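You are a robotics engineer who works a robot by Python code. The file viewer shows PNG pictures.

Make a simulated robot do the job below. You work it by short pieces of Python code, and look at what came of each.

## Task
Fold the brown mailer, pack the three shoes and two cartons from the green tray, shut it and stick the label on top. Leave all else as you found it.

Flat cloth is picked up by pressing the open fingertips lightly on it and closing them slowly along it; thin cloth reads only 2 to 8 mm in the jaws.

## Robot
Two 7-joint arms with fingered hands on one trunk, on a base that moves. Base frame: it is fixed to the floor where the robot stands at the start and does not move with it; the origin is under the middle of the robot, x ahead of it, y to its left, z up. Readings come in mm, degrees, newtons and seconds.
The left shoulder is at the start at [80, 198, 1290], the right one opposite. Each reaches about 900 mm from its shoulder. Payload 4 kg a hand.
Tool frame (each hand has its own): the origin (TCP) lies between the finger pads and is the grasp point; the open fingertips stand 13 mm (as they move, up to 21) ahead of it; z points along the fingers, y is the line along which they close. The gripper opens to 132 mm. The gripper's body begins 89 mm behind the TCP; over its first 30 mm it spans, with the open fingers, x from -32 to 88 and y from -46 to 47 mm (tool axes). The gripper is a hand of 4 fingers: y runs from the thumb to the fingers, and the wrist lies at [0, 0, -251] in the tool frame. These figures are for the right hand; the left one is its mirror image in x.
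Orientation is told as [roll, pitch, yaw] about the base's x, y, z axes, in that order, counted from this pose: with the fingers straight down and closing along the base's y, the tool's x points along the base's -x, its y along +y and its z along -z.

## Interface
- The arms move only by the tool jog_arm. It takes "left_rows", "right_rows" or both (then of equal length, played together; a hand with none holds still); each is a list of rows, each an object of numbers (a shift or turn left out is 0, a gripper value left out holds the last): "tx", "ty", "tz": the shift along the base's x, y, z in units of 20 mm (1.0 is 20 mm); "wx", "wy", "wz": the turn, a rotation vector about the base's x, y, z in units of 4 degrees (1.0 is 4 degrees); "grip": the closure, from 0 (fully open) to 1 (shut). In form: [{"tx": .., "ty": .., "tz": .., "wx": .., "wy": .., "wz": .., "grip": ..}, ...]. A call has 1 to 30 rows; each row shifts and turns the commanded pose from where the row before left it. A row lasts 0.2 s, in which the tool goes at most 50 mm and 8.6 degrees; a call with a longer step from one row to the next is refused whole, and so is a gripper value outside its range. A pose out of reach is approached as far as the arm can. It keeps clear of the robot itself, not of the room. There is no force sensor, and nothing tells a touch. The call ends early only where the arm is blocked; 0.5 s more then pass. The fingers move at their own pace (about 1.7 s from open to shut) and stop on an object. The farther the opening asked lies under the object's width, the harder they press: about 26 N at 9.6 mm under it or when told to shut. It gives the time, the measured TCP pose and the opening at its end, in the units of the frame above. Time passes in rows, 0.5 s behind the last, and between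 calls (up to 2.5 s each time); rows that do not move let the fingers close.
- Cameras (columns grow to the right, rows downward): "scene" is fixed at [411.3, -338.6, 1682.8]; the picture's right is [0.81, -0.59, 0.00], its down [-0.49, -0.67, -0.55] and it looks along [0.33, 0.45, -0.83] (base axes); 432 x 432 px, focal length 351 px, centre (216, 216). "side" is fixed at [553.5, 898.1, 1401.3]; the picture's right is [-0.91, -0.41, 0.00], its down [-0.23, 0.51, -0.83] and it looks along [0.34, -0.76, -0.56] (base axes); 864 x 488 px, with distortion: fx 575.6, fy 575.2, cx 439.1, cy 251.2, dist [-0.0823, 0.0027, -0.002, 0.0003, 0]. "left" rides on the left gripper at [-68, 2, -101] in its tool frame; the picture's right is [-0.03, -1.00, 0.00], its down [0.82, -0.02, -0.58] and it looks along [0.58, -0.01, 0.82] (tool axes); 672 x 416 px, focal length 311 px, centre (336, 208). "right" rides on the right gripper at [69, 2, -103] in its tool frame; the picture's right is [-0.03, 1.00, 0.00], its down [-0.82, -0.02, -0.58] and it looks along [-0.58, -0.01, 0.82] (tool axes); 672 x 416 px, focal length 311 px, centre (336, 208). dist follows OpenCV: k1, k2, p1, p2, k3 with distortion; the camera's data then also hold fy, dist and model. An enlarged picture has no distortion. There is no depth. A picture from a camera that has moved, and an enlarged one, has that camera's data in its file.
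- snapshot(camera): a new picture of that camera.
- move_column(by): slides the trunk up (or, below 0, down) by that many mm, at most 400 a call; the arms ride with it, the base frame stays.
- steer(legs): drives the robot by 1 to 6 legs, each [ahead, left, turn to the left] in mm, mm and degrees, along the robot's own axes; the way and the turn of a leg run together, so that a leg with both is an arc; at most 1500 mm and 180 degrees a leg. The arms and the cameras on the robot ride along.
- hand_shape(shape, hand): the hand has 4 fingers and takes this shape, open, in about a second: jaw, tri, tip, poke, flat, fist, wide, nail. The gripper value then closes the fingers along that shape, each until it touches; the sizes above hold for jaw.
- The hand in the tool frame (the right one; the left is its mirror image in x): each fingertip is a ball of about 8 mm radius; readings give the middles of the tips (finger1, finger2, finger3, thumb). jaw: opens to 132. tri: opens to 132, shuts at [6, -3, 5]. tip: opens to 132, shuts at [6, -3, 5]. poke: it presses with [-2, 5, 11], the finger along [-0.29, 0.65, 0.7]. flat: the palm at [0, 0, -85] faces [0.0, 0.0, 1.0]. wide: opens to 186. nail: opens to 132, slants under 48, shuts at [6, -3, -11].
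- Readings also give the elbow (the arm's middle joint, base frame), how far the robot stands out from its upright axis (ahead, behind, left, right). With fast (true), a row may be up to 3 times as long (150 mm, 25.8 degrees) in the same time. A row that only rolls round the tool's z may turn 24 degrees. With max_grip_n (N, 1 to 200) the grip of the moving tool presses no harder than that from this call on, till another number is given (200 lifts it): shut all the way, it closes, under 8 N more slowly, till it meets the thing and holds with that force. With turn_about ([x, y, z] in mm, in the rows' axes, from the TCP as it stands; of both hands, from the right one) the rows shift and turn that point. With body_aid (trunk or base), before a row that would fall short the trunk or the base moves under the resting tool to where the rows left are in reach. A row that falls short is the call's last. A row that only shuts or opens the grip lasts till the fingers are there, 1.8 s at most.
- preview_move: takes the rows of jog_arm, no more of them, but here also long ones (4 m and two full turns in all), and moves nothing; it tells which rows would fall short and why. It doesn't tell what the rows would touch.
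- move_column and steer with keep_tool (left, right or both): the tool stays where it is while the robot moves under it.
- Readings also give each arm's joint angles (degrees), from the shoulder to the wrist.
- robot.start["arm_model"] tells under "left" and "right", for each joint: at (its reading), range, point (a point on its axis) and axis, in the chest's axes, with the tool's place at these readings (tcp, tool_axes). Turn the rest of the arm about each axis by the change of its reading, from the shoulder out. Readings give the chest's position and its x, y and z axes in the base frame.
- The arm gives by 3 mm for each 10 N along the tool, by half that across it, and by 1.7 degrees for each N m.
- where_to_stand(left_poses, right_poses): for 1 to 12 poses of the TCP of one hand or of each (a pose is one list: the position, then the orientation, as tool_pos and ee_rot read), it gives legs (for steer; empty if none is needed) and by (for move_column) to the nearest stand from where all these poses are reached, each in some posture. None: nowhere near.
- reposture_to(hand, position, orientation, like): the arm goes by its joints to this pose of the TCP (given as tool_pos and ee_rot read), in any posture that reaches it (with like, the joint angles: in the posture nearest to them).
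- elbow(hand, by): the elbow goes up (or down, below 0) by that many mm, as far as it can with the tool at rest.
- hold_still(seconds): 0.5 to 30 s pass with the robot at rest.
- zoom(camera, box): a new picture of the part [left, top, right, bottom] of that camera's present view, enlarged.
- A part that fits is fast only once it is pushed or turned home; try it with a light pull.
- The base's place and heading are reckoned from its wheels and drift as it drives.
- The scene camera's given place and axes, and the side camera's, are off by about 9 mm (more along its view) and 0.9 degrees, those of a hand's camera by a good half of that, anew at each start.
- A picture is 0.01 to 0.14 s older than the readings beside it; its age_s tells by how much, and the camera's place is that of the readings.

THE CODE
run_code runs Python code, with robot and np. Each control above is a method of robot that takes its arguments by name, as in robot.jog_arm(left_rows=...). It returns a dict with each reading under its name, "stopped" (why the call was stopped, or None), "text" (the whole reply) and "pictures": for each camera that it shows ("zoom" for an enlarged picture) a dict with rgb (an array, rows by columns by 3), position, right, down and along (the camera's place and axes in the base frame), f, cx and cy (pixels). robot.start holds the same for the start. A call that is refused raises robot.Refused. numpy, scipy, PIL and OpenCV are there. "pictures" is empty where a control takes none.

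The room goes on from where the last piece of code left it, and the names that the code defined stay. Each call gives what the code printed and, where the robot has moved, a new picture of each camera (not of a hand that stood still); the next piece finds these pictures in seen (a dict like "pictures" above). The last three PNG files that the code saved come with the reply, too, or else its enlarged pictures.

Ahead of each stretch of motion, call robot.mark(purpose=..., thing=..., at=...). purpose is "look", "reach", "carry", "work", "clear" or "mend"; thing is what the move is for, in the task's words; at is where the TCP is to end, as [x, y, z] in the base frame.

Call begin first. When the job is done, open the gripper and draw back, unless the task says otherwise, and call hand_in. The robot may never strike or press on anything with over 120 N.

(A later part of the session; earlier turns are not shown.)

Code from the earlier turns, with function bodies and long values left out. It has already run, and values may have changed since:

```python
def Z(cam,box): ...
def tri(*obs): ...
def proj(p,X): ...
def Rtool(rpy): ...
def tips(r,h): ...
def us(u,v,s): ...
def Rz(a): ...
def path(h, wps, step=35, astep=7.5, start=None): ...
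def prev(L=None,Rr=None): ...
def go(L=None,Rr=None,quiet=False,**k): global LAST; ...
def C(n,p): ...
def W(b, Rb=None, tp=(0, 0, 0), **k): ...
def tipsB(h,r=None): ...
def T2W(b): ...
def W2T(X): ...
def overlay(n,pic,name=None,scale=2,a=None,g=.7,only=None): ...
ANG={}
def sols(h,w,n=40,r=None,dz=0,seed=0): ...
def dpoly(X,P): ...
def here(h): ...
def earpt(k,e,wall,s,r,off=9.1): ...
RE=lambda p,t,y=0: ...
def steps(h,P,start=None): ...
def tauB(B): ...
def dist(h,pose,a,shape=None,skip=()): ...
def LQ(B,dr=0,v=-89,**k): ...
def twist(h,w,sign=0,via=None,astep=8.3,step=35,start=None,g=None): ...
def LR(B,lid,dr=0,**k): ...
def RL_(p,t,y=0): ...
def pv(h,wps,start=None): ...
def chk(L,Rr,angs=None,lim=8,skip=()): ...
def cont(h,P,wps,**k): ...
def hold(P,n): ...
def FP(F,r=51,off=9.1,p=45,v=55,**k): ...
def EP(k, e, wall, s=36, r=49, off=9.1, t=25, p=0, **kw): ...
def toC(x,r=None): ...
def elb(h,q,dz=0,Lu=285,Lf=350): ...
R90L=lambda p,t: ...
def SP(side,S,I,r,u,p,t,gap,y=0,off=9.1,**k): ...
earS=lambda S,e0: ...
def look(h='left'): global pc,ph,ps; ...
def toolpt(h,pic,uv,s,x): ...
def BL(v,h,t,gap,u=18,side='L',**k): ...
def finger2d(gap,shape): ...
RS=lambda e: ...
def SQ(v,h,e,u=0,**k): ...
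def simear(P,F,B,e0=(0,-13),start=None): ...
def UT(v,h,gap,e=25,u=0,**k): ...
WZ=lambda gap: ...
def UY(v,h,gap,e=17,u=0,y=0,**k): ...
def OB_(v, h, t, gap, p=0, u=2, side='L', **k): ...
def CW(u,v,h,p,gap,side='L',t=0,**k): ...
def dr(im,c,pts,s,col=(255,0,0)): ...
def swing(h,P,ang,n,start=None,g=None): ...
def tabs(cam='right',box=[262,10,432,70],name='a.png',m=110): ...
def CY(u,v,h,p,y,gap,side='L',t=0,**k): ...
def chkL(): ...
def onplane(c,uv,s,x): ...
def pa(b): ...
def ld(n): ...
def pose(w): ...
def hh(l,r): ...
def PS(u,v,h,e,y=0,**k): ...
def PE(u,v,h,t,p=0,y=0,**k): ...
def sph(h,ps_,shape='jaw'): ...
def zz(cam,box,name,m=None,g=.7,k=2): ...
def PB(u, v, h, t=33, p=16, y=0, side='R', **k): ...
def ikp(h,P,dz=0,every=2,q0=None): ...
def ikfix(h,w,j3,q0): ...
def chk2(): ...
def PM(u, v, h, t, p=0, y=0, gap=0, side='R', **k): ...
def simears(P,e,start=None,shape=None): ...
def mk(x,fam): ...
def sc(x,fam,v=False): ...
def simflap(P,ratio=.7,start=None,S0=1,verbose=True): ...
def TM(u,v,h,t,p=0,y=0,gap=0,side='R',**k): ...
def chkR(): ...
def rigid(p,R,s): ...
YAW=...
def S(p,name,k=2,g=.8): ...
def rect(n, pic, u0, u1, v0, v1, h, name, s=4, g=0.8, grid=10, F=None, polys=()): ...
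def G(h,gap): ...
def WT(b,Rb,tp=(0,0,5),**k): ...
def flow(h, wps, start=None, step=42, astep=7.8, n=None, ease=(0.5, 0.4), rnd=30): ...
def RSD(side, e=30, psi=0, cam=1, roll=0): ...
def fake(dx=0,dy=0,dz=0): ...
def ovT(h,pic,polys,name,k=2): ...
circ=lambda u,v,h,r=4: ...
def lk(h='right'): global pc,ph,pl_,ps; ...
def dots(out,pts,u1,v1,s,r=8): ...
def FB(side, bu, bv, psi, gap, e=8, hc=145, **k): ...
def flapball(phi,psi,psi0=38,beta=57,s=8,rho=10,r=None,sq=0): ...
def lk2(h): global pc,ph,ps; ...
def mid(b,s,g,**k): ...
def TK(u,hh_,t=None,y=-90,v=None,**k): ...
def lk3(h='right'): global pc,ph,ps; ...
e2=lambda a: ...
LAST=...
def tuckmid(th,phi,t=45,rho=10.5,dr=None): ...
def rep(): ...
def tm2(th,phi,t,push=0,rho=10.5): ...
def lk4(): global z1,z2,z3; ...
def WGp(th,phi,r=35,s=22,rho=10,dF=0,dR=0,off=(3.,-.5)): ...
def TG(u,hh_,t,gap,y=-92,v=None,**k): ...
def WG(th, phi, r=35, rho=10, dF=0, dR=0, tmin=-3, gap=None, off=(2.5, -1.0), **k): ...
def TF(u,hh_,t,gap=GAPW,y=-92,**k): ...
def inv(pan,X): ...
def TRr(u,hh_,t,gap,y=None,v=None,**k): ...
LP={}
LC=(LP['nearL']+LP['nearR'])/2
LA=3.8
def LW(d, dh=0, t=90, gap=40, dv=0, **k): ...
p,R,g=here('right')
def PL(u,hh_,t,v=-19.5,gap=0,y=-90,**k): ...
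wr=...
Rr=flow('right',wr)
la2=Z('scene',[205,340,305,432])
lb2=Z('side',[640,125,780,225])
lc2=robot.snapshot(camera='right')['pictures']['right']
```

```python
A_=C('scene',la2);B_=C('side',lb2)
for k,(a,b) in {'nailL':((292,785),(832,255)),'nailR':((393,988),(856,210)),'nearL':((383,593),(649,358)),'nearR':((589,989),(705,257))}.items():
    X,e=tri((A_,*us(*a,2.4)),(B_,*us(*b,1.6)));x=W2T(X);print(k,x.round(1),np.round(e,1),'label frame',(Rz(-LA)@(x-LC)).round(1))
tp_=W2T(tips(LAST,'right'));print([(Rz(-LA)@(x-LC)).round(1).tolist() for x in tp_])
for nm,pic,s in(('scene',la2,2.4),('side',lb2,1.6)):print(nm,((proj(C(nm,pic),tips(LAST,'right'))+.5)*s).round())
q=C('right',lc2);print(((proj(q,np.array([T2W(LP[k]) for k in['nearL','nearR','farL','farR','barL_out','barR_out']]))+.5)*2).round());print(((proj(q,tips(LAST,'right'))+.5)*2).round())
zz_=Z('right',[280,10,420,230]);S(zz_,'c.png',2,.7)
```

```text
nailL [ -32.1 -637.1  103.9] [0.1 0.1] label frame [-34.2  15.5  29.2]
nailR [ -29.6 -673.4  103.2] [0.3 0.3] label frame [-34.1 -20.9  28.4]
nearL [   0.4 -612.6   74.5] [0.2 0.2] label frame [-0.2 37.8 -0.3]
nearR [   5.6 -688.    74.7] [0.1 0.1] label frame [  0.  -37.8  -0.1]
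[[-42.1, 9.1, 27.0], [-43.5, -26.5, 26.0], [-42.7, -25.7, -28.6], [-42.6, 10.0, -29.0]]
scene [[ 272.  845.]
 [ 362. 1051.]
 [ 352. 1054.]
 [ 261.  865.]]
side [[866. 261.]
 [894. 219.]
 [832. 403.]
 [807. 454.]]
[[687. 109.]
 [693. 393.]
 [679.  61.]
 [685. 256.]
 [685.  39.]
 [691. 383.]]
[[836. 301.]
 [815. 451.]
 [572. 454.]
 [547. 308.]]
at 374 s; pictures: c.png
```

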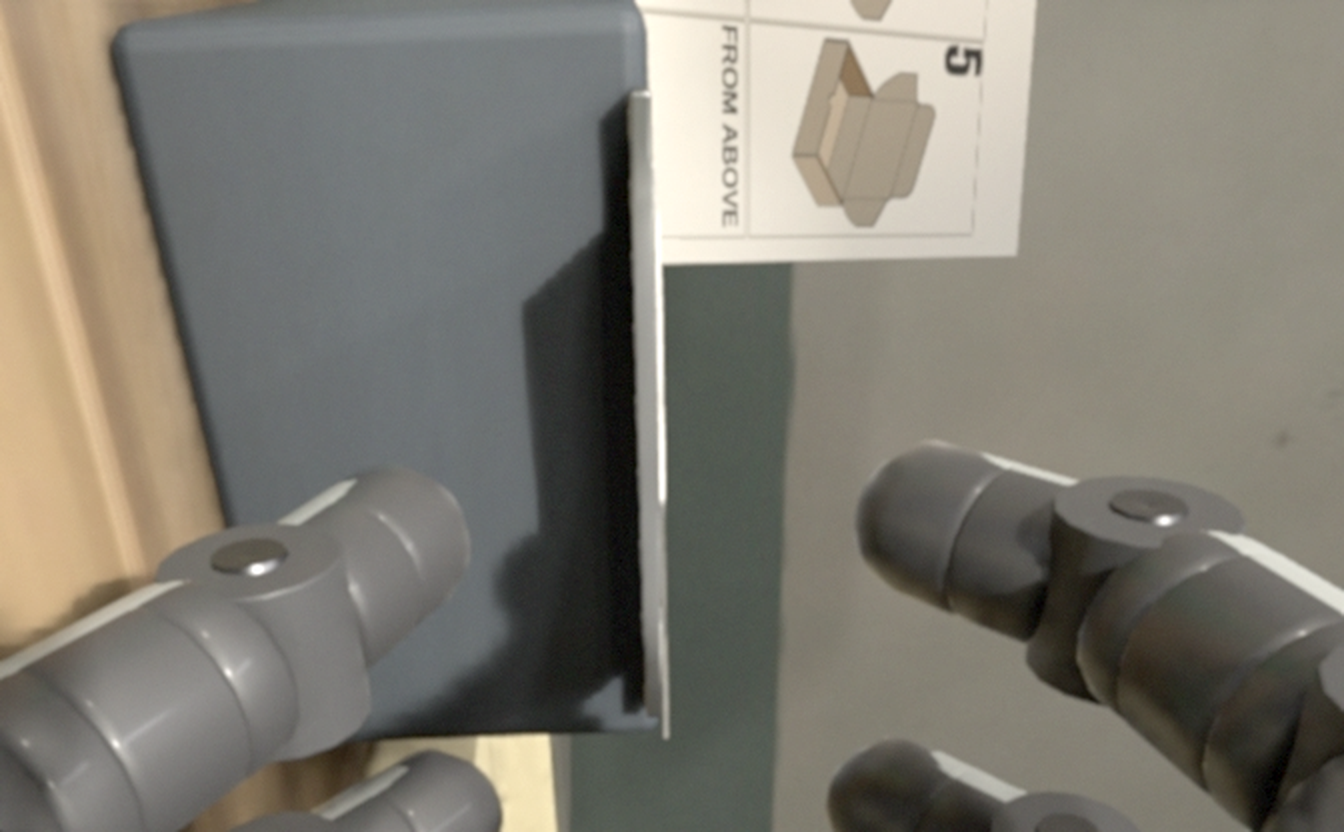

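```python
w=LW(7.5,0.3,90,26,dv=0)
Rr=flow('right',[w],step=24,ease=(.6,.35));print(len(Rr))
robot.mark(purpose='reach',thing='label',at=w['p'].round().tolist())
go(None,Rr+[(w['p'],w['R'],1.0)],max_grip_n=15)
print([(Rz(-LA)@(x-LC)).round(1).tolist() for x in W2T(tips(LAST,'right'))])
la2=Z('scene',[225,340,325,432]);S(la2,'a.png',2.4,.8)
lb2=Z('side',[640,125,780,225]);S(lb2,'b.png',1.6,.8)
lc2=Z('right',[240,10,460,300]);S(lc2,'c.png',2,.7)
```

```text
4
left B [-7.2 91.1 38.8] err [ 0.2 -0.6 -0.9] aerr 0.4 gap 161.8 q [17, -13, 67, 32, 94, -111, 30]
right B [-265.  -613.8   73.7] err [ 3.2 -4.3 -1.4] aerr 0.4 gap 0.3 q [75, 19, 17, 38, 122, -94, -78]
t 376.9 chest z 1284.8
[[11.2, 13.9, 5.2], [10.5, -21.9, 5.2], [9.7, -21.8, -6.9], [9.0, 15.1, -5.8]]
at 377 s; pictures: scene, right, side, a.png, b.png, c.png
```

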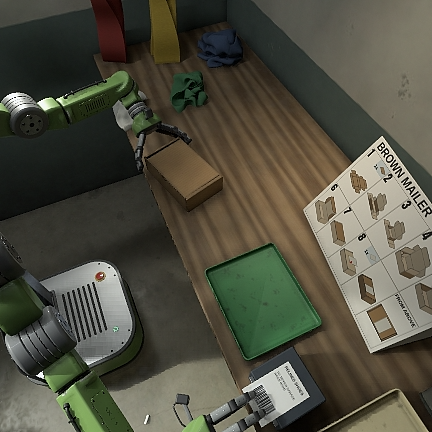

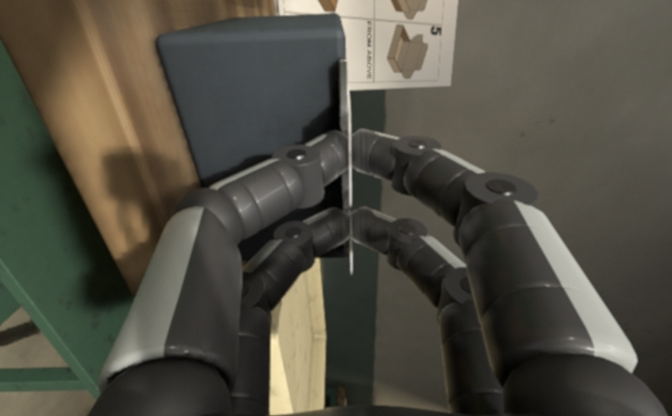

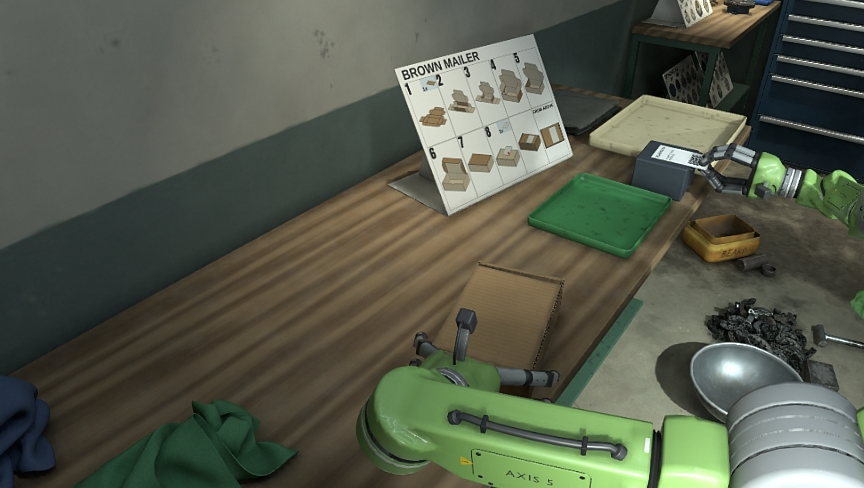

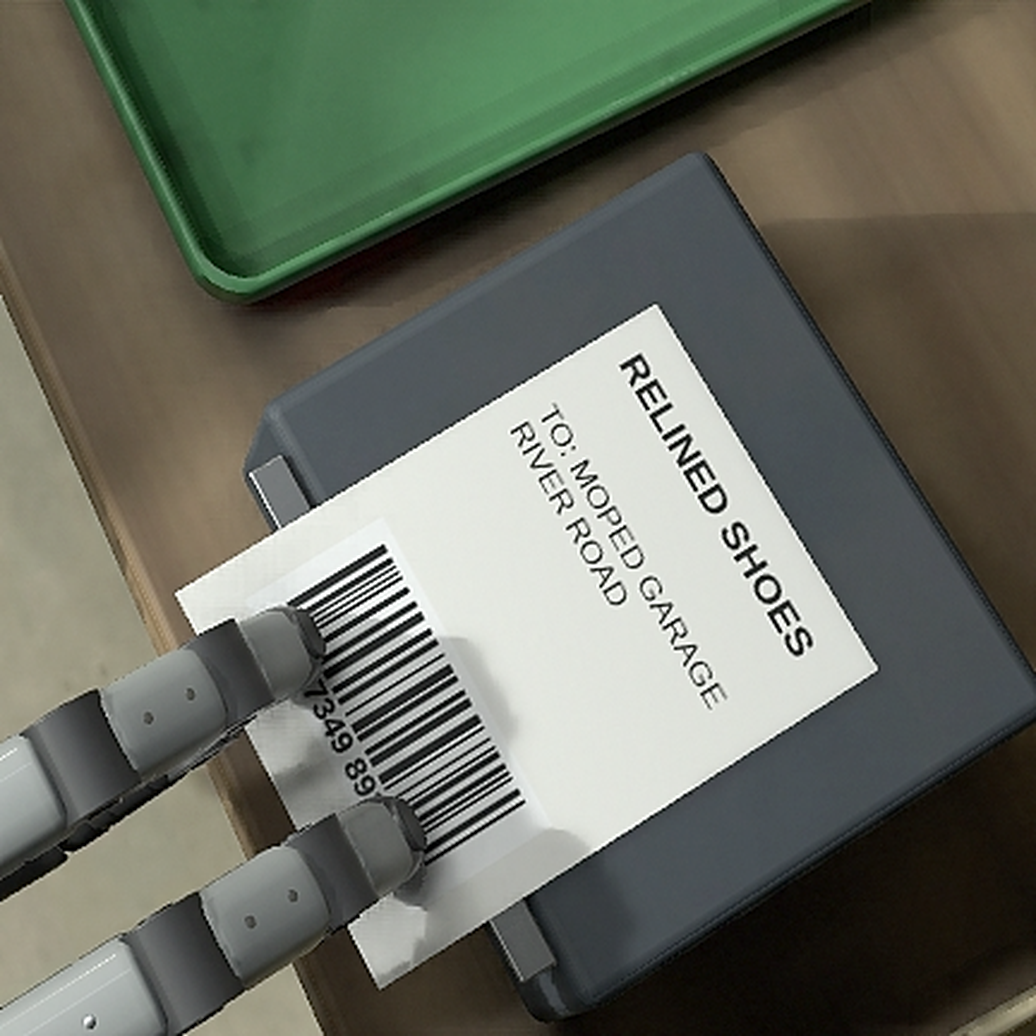

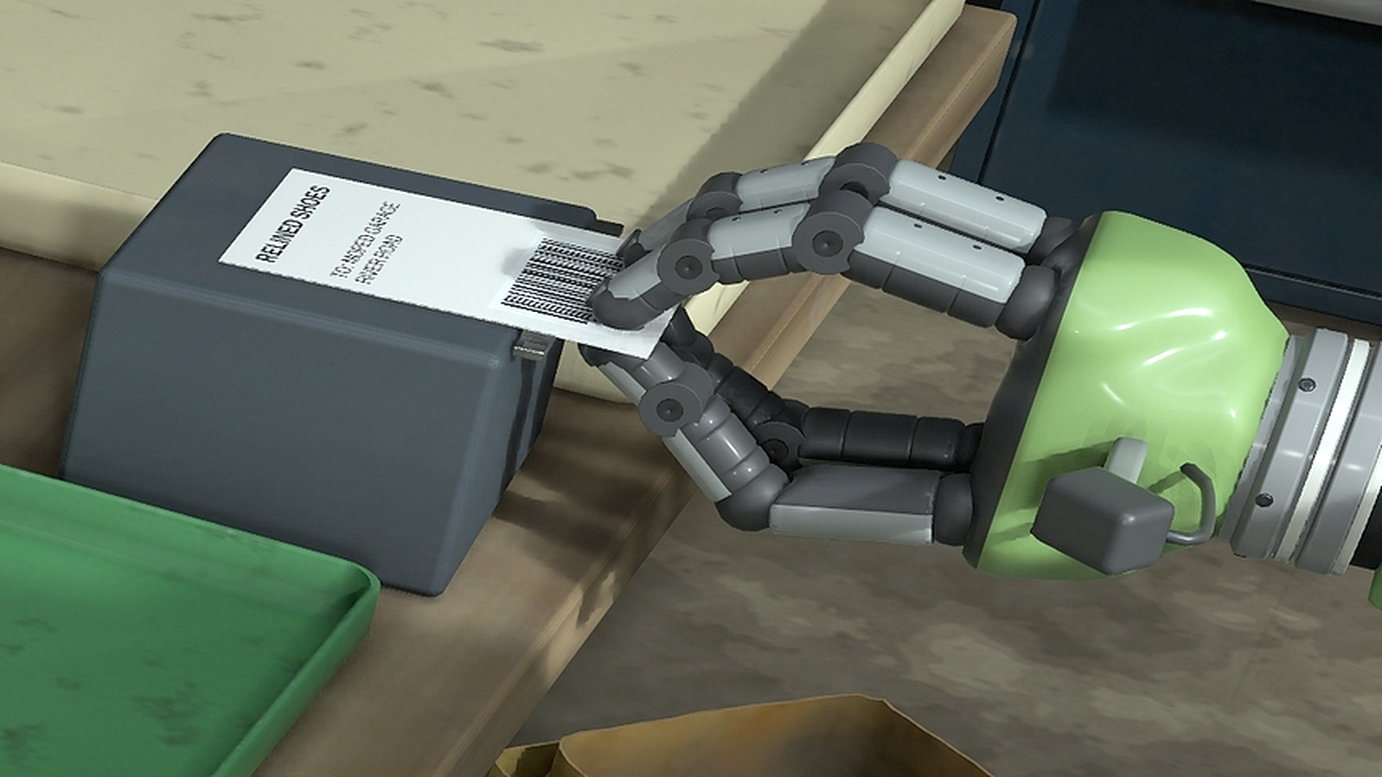

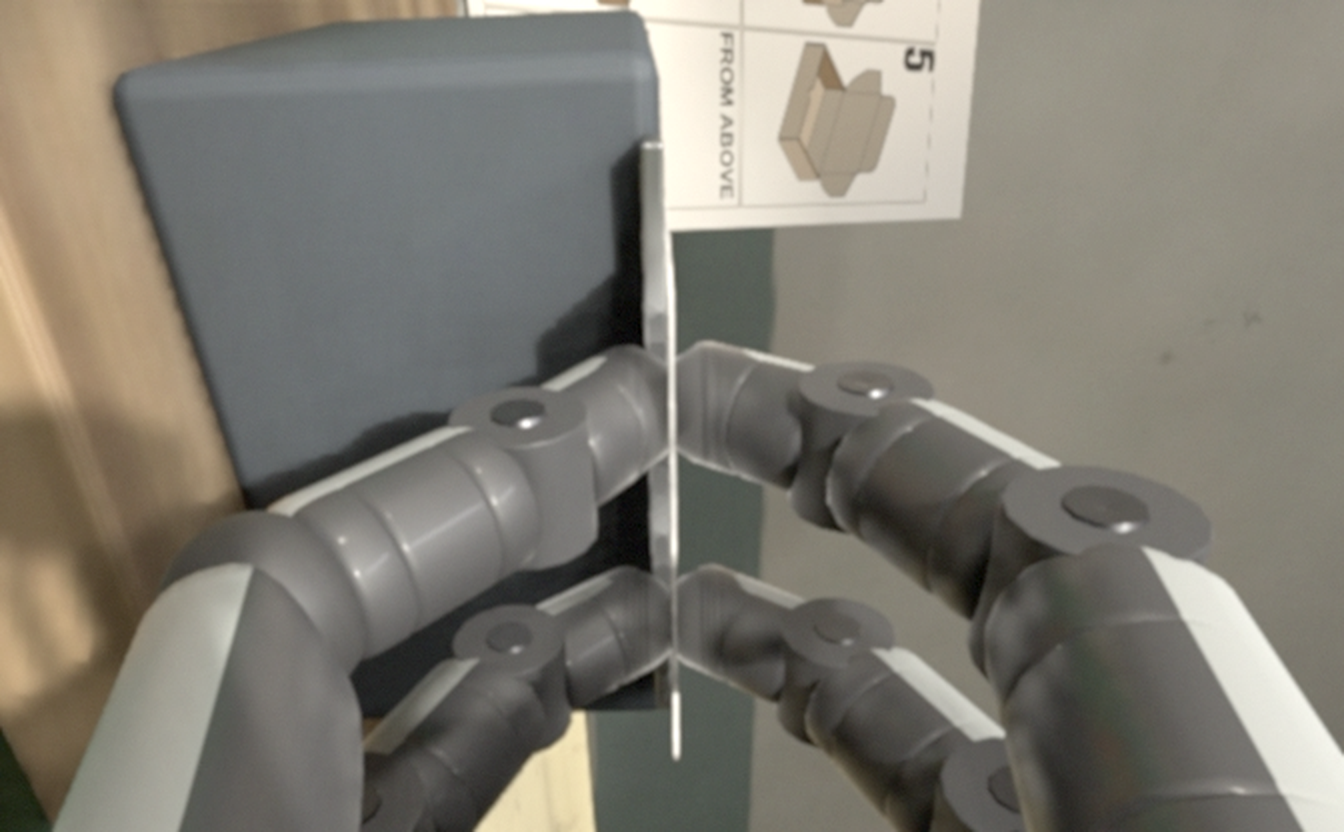

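```python
ws=[LW(3,1.5,90,0,n=1),LW(-5,5,90,0,n=1),LW(-15,14,90,0,n=1),LW(-23,28,90,0,n=1),LW(-26,40,90,0,n=1)]
robot.mark(purpose='carry',thing='label',at=ws[-1]['p'].round().tolist())
go(None,path('right',ws))
la2=Z('scene',[215,335,315,432]);S(la2,'a.png',2.4,.8)
lb2=Z('side',[640,115,780,215]);S(lb2,'b.png',1.6,.8)
lc2=Z('right',[240,10,460,300]);S(lc2,'c.png',2,.7)
```

```text
left B [-7.6 90.9 39.1] err [-0.2 -0.8 -0.6] aerr 0.4 gap 161.8 q [17, -13, 67, 32, 94, -111, 30]
right B [-298.4 -605.7  114.8] err [ 2.7 -2.6  0. ] aerr 0.4 gap 0.3 q [79, 11, 25, 47, 122, -99, -66]
t 379.2 chest z 1286.5
at 379 s; pictures: scene, right, side, a.png, b.png, c.png
```

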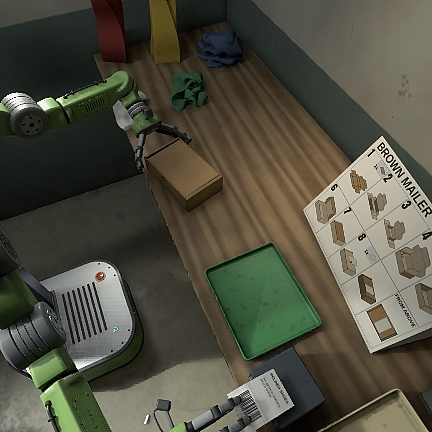

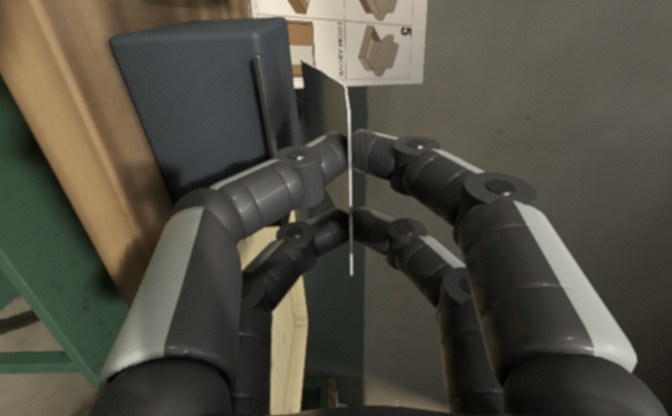

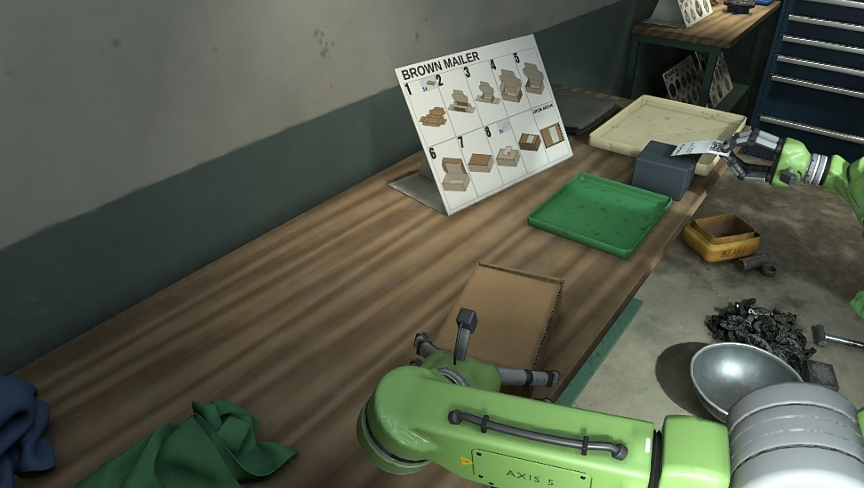

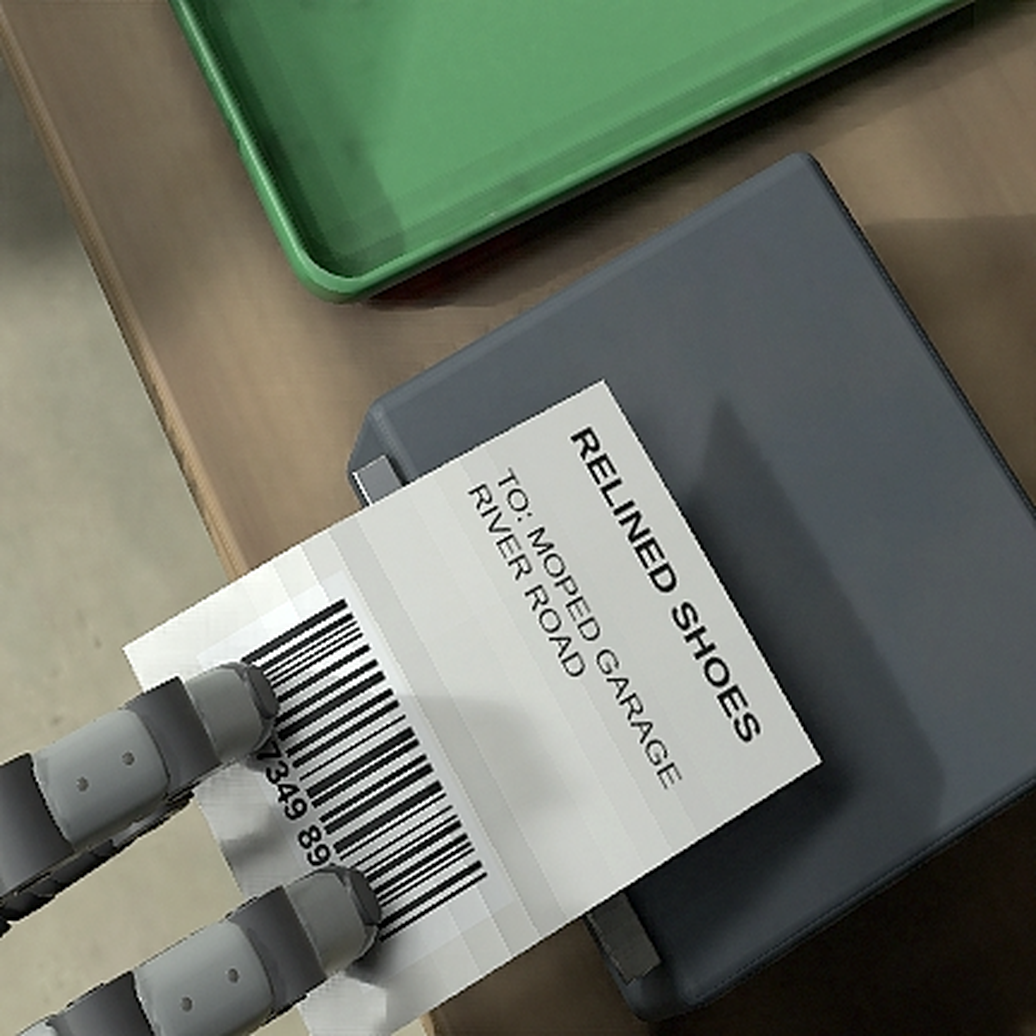

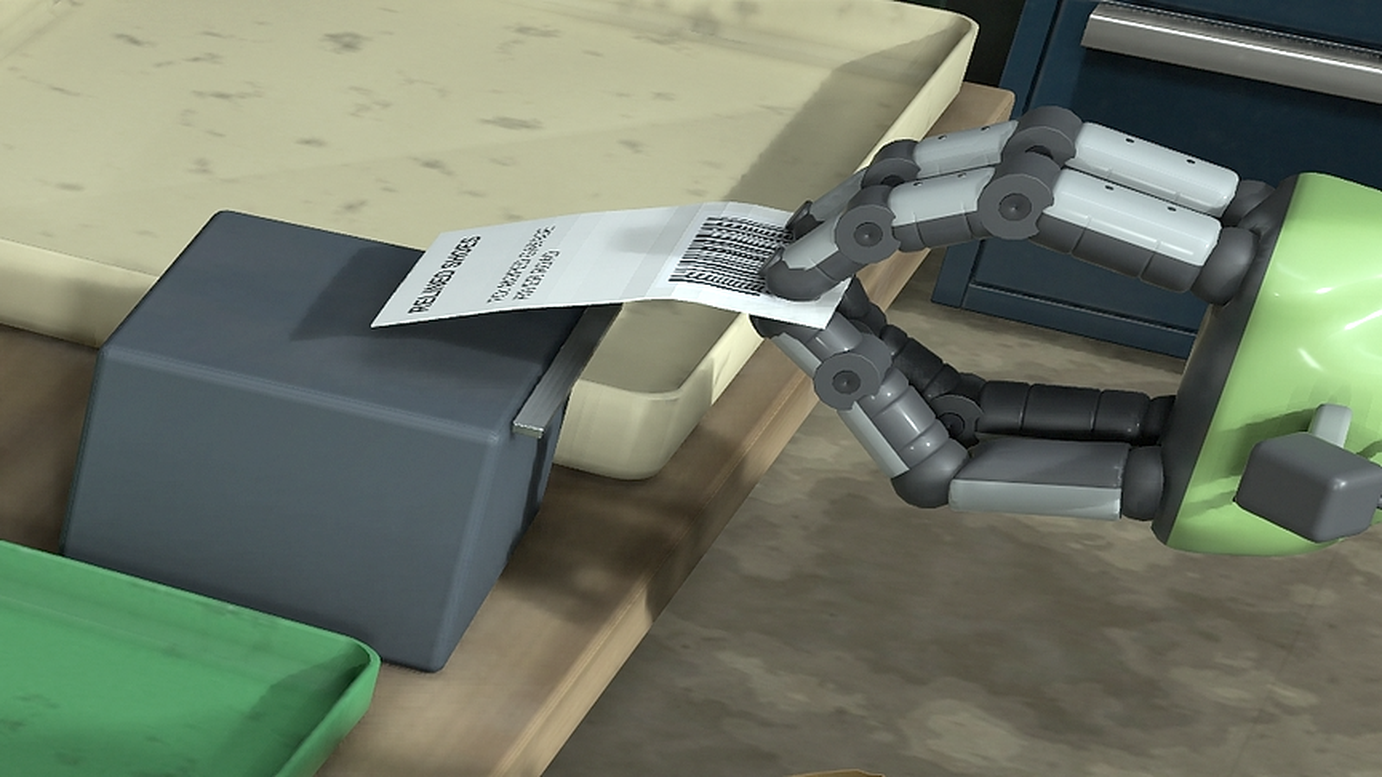

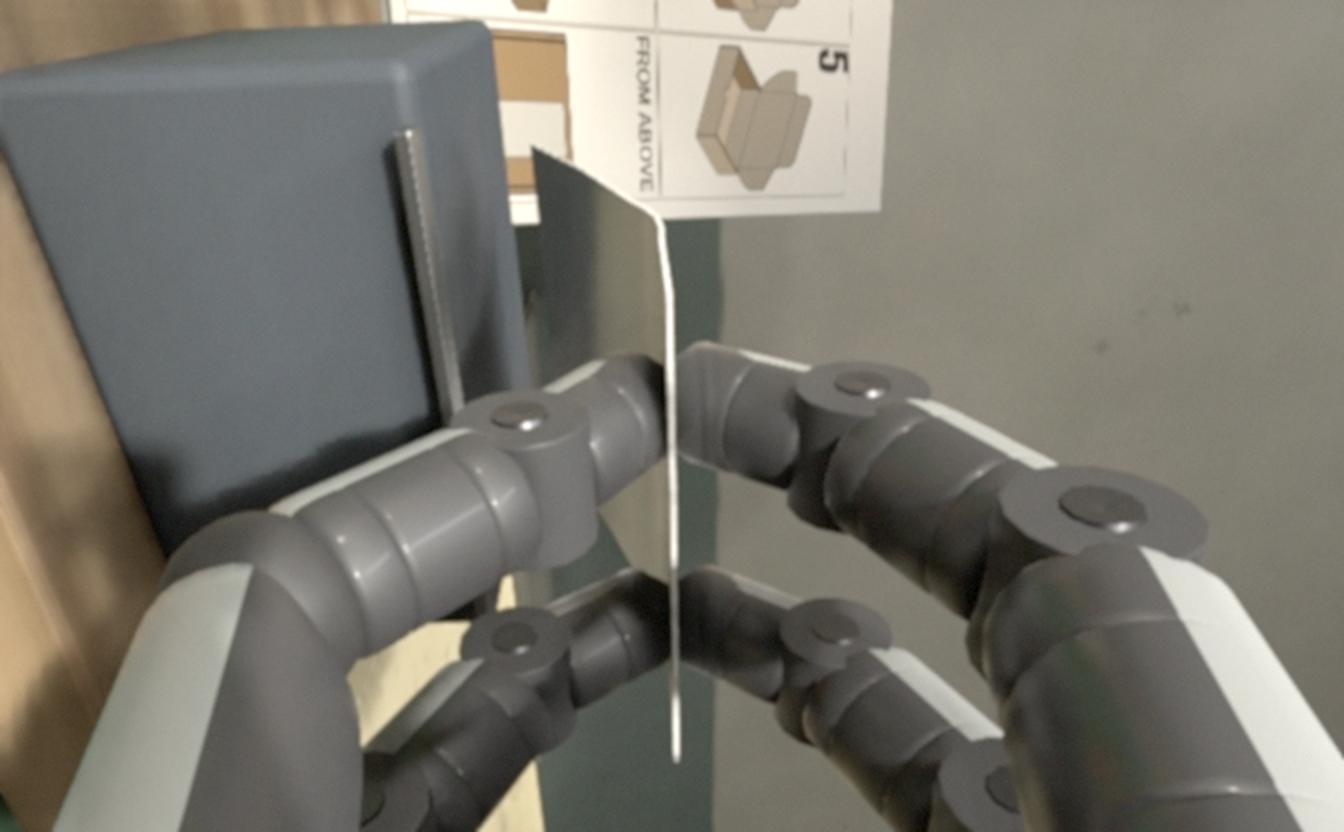

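```python
A_=C('scene',la2);B_=C('side',lb2)
pm=np.array(LAST['right_tool_pos']);Rm=Rtool(LAST['right_ee_rot'])
for k,(a,b) in {'nearL':((123,648),(825,329)),'kinkL':((327,530),(668,299)),'farL':((603,380),(371,327)),'farR':((820,762),(441,234))}.items():
    X,e=tri((A_,*us(*a,2.4)),(B_,*us(*b,1.6)));x=W2T(X);print(k,x.round(1),np.round(e,1),'label frame',(Rz(-LA)@(x-LC)).round(1),'tool',(Rm.T@(X-pm)).round(1))
print([(Rz(-LA)@(x-LC)).round(1).tolist() for x in W2T(tips(LAST,'right'))])
```

```text
nearL [ -33.9 -612.6  114.1] [0.1 0.1] label frame [-34.4  40.1  39.4] tool [42.2 -0.8 -6.4]
kinkL [   7.  -610.6  113.4] [2.7 2.7] label frame [ 6.5 39.3 38.6] tool [41.3 -1.7 34.5]
farL [  74.8 -606.1   88.1] [0. 0.] label frame [74.4 39.4 13.3] tool [ 41.1 -27.4 102.4]
farR [  79.1 -681.4   88.2] [0.1 0.1] label frame [ 73.8 -36.1  13.5] tool [-34.4 -26.9 101.4]
[[-24.4, 15.6, 46.1], [-23.8, -20.2, 46.3], [-24.4, -20.4, 35.0], [-23.7, 16.0, 34.9]]
at 379 s; pictures: none, as the robot has not moved
```

```python
z1=Z('scene',[140,130,232,222]);overlay('scene',z1,'a.png',2.5,g=.55);S(z1,'c.png',2.5,.55)
z2=Z('side',[425,245,585,385]);overlay('side',z2,'b.png',1.6,g=.55)
def LV(u,v,hh_,gap=0,e=90,psi=0,**k): return W((u,v,hh_),RSD('L',e,psi),(0,0,5),g=G('left',gap),**k)
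for e in(90,80,70):
    for u in(30,0):print(e,u,ikp('left',path('left',[LV(-5,100,110,150,50),LV(u,-19.5,75,0,e)]))[-1])
print(pv('left',[LV(-5,100,110,150,50),LV(30,-19.5,120,0,90),LV(30,-19.5,75,0,90)]))
for um,tm,hm in[(90,48,190),(120,55,180),(130,60,170)]:
    wr=[WT((5,-540,155),RE(0,74,-92),g=1.,r=60),WT((um,-330,hm),RE(0,tm,-95),g=1.,r=120),WT((um+5,-140,165),RE(0,tm+6,-84),g=1.,r=70),PL(-25.5,147,70)]
    Rr=flow('right',wr);print(um,tm,len(Rr));prev(None,Rr);print([x[1] for x in ikp('right',Rr)])
```

```text
90 30 (9, [-19, 23, 59, 16, 42, -121, 75])
90 0 (9, [-21, 15, 67, 18, 43, -124, 79])
80 30 (7, [-15, 15, 65, 20, 48, -117, 70])
80 0 (7, [-17, 6, 72, 24, 49, -119, 73])
70 30 (7, [-11, 8, 68, 25, 55, -112, 64])
70 0 (7, [-13, -1, 74, 29, 55, -114, 67])
every row is in reach
90 48 17
every row is in reach
right fingertips at the last pose, as now bent (base frame): [[729.0, 300.0, 971.0], [731.0, 264.0, 971.0], [727.0, 264.0, 961.0], [726.0, 300.0, 961.0]]
[[79, 10, 26, 48, 121, -99, -66], [75, -11, 40, 69, 106, -91, -53], [64, -29, 51, 87, 86, -84, -37], [48, -38, 59, 96, 64, -82, -18], [29, -42, 66, 98, 45, -86, 4], [12, -43, 68, 98, 33, -88, 17], [-3, -44, 65, 100, 23, -82, 24], [-17, -43, 59, 100, 10, -70, 29], [-29, -39, 51, 98, -7, -53, 36], [-32, -37, 48, 97, -13, -49, 38]]
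120 55 18
every row is in reach
right fingertips at the last pose, as now bent (base frame): [[729.0, 300.0, 972.0], [731.0, 264.0, 972.0], [727.0, 264.0, 961.0], [726.0, 300.0, 961.0]]
[[79, 10, 26, 48, 121, -99, -66], [75, -10, 39, 68, 107, -91, -53], [65, -27, 50, 85, 88, -84, -39], [50, -36, 55, 94, 68, -76, -25], [32, -39, 61, 96, 47, -74, -6], [16, -40, 63, 96, 33, -74, 8], [2, -41, 62, 96, 22, -70, 17], [-11, -40, 59, 97, 11, -63, 23], [-24, -40, 54, 97, -2, -54, 31], [-32, -38, 50, 96, -13, -48, 39]]
130 60 18
every row is in reach
right fingertips at the last pose, as now bent (base frame): [[729.0, 300.0, 972.0], [731.0, 264.0, 971.0], [727.0, 264.0, 961.0], [726.0, 300.0, 961.0]]
[[79, 10, 26, 48, 121, -99, -66], [75, -11, 40, 68, 106, -91, -53], [65, -27, 49, 85, 88, -83, -40], [49, -36, 53, 93, 69, -73, -29], [32, -39, 58, 95, 47, -67, -12], [16, -40, 60, 95, 31, -64, 3], [2, -41, 59, 96, 19, -59, 13], [-11, -40, 57, 96, 7, -54, 21], [-24, -40, 53, 96, -5, -50, 31], [-32, -39, 51, 95, -13, -48, 39]]
at 379 s; pictures: scene, side, a.png, c.png, b.png
```

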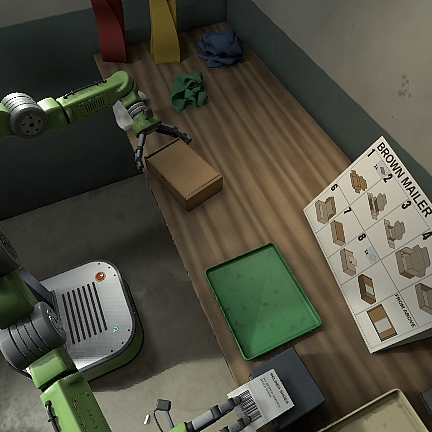

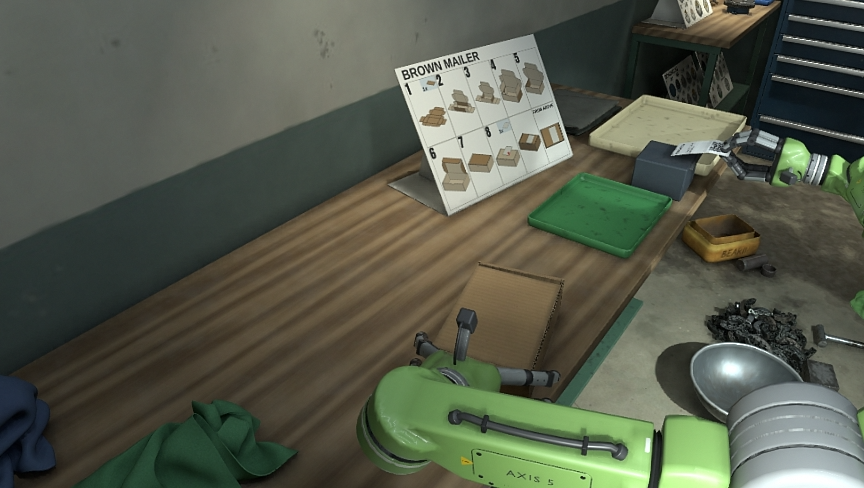

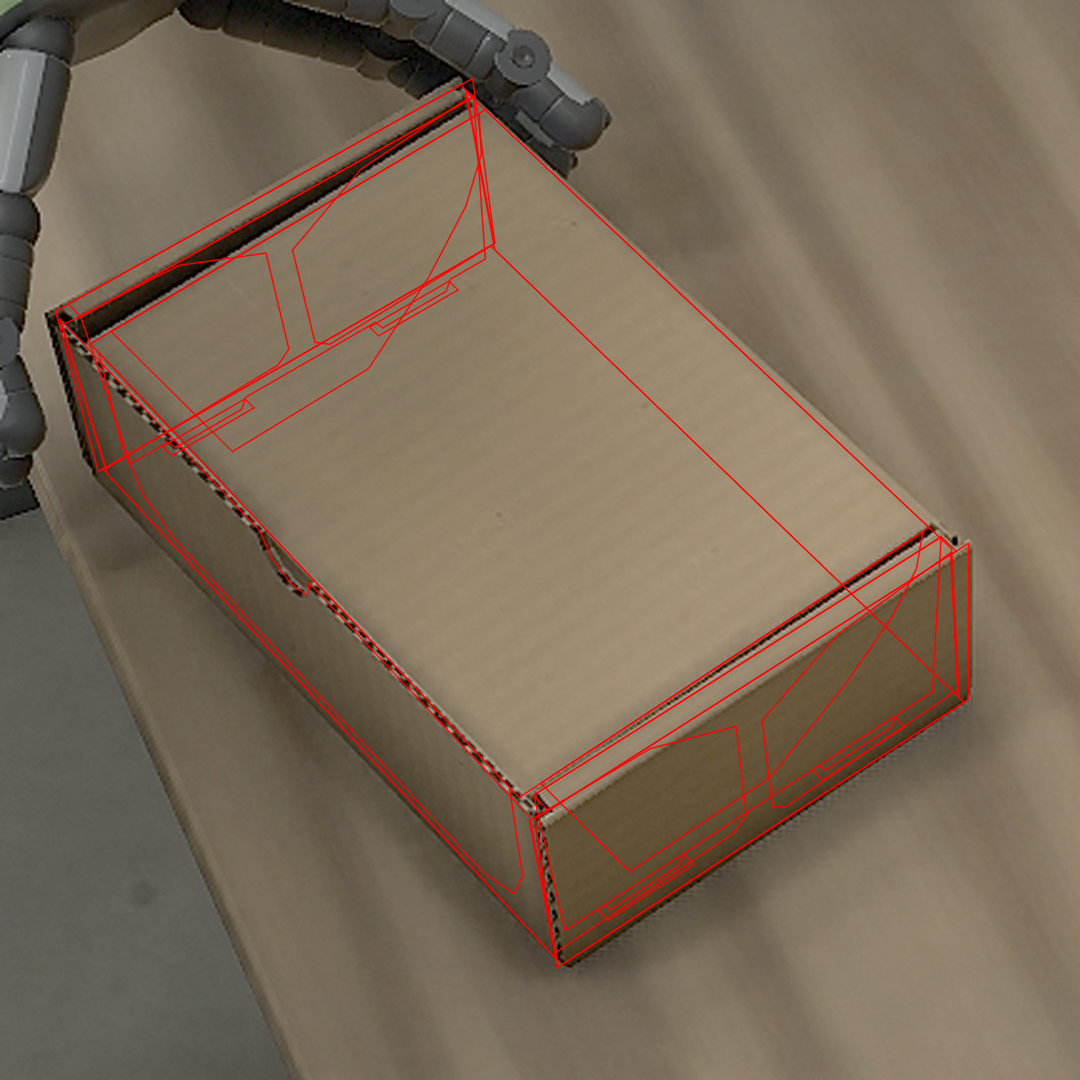

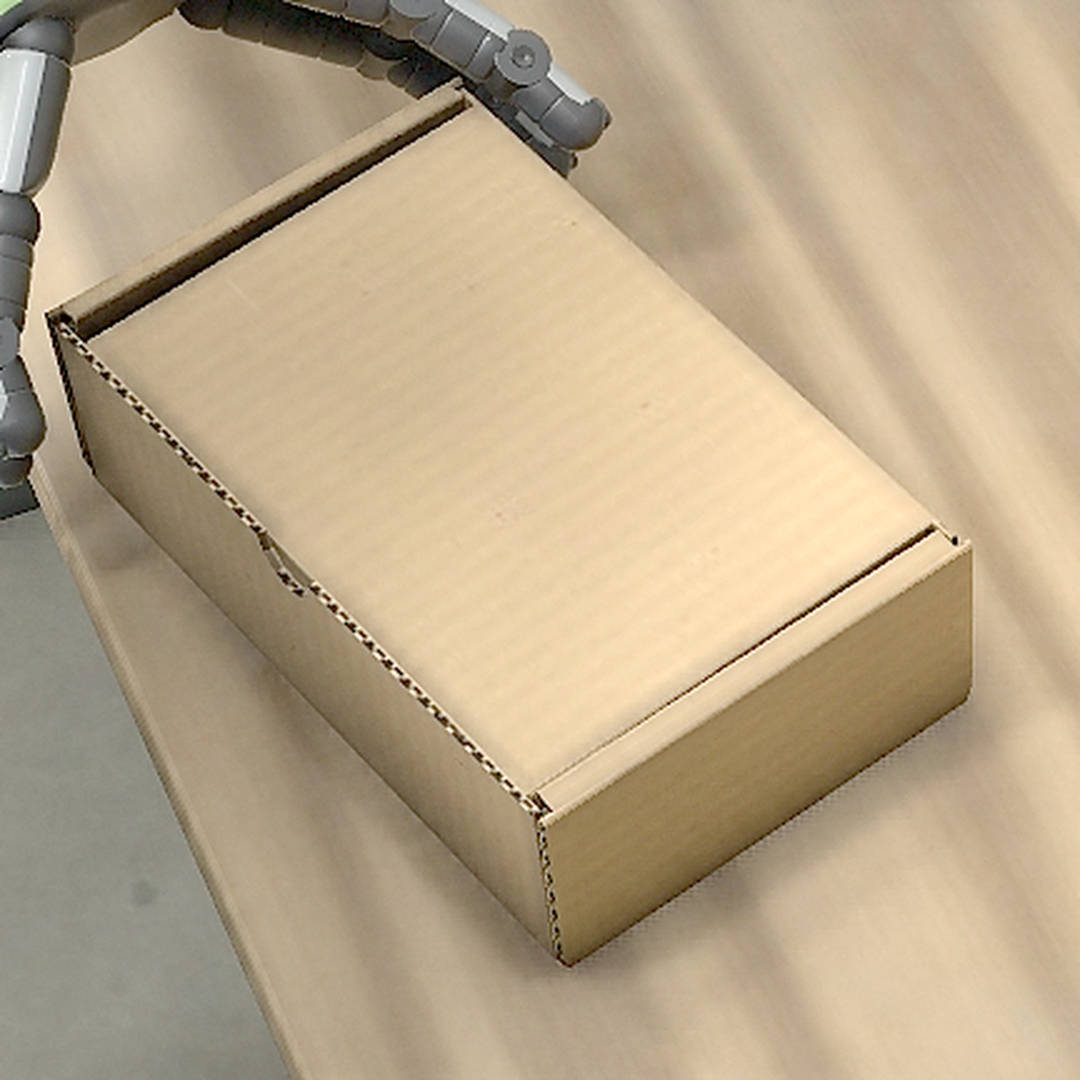

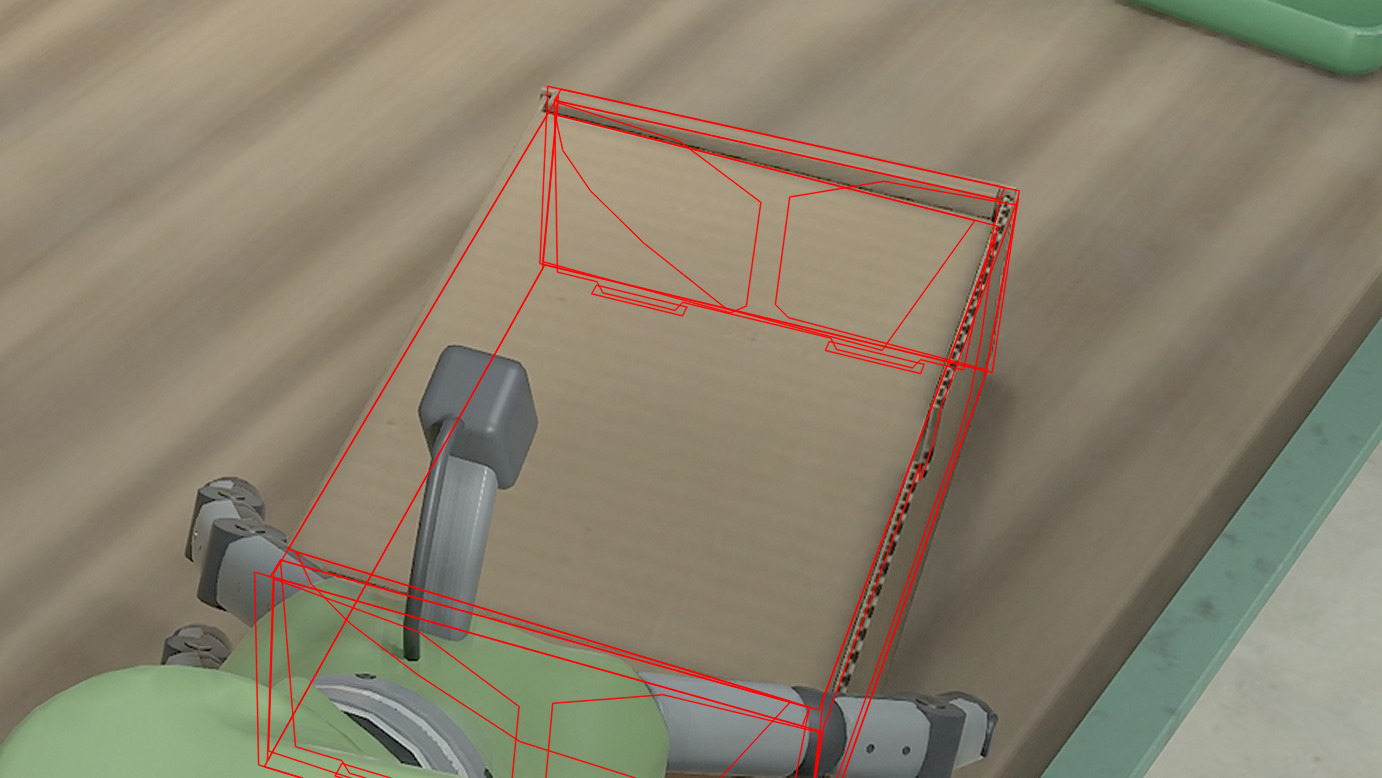

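```python
YAW+=0.7
wr=[WT((5,-540,155),RE(0,74,-92),g=1.,r=60),WT((120,-330,180),RE(0,55,-95),g=1.,r=120),WT((115,-140,168),RE(0,61,-84),g=1.,r=70),PL(-25.5,148,70)]
Rr=flow('right',wr,step=38,ease=(.45,.3))
wl=[LV(-6,108,112,162,44,r=25),LV(8,100,135,110,56,r=25),LV(26,62,125,0,76)]
L=flow('left',wl,n=14);L=[here('left')]*(len(Rr)-len(L))+L
print(len(Rr),len(L));prev(L,Rr);chk(L,Rr,lim=6)
print(min(hh(l,r)[0] for l,r in zip(L,Rr)))
for p,R,g in Rr[::2]:print(W2T(p+R@[0,-27,102]).round(0),end=' ')
print();print(ikp('left',L)[-3:])
```

```text
20 20
every row is in reach
left fingertips at the last pose, as now bent (base frame): [[863.0, 356.0, 959.0], [861.0, 391.0, 951.0], [684.0, 384.0, 951.0], [685.0, 349.0, 959.0]]
right fingertips at the last pose, as now bent (base frame): [[729.0, 300.0, 972.0], [731.0, 264.0, 972.0], [727.0, 264.0, 962.0], [726.0, 300.0, 962.0]]
0 ['L B:mid+c 5', 'L SL:mid+c 1', 'L sL:mid+c 5']
1 ['L B:mid+c 5', 'L SL:mid+c 1', 'L sL:mid+c 5']
2 ['L B:mid+c 5', 'L SL:mid+c 1', 'L sL:mid+c 5']
3 ['L B:mid+c 5', 'L SL:mid+c 1', 'L sL:mid+c 5']
4 ['L B:mid+c 5', 'L SL:mid+c 1', 'L sL:mid+c 5']
5 ['L B:mid+c 5', 'L SL:mid+c 1', 'L sL:mid+c 5']
40.0
[  78. -627.   90.] [  88. -569.   98.] [ 108. -506.  102.] [ 136. -444.  101.] [ 162. -381.  101.] [ 179. -310.  101.] [ 185. -233.  100.] [ 185. -156.   98.] [180. -77.  94.] [172. -12.  90.] 
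[(16, [2, -8, 86, 31, 70, -127, 65]), (18, [-3, -3, 83, 28, 64, -128, 68]), (20, [-5, 1, 81, 26, 60, -129, 70])]
at 379 s; pictures: scene, side
```

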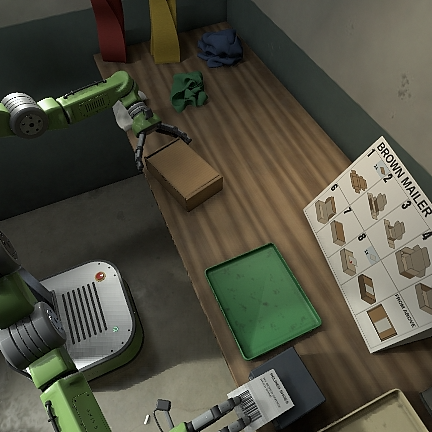

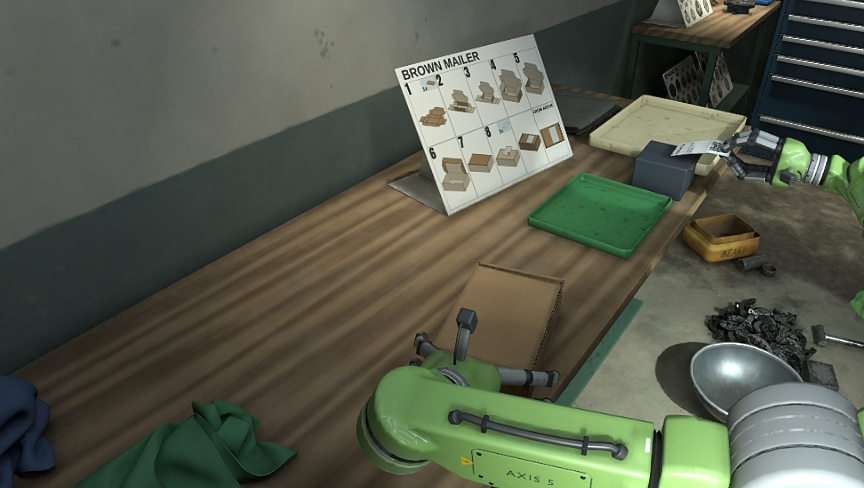

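```python
L=flow('left',wl,n=16)
robot.mark(purpose='carry',thing='label',at=wr[-1]['p'].round().tolist())
go(L,Rr)
print(tipsB('right'),tipsB('left'))
z1=Z('scene',[135,125,230,220]);overlay('scene',z1,'a.png',2.5,g=.7)
z2=Z('side',[440,225,620,385]);overlay('side',z2,'b.png',1.6,g=.7)
z3=robot.snapshot(camera='left')['pictures']['left'];S(z3,'c.png',2,.7)
```

```text
left B [ 26.4  64.1 131.9] err [0.4 0.9 2. ] aerr 0.5 gap 0.0 q [-5, 1, 82, 25, 60, -129, 70]
right B [-27.2 -22.2 148.6] err [ 3.2 -2.5 -1.1] aerr 0.3 gap 0.2 q [-30, -38, 49, 97, -10, -47, 35]
t 384.4 chest z 1286.6
[[-21.6  -4.1 151.6]
 [-21.1 -40.3 153. ]
 [-25.7 -40.5 142.7]
 [-25.1  -4.1 142.3]] [[ 30.5  45.  131.5]
 [ 32.7  80.5 122. ]
 [ 20.7  80.9 122. ]
 [ 19.   45.8 131.7]]
at 384 s; pictures: scene, right, left, side, a.png, b.png, c.png
```

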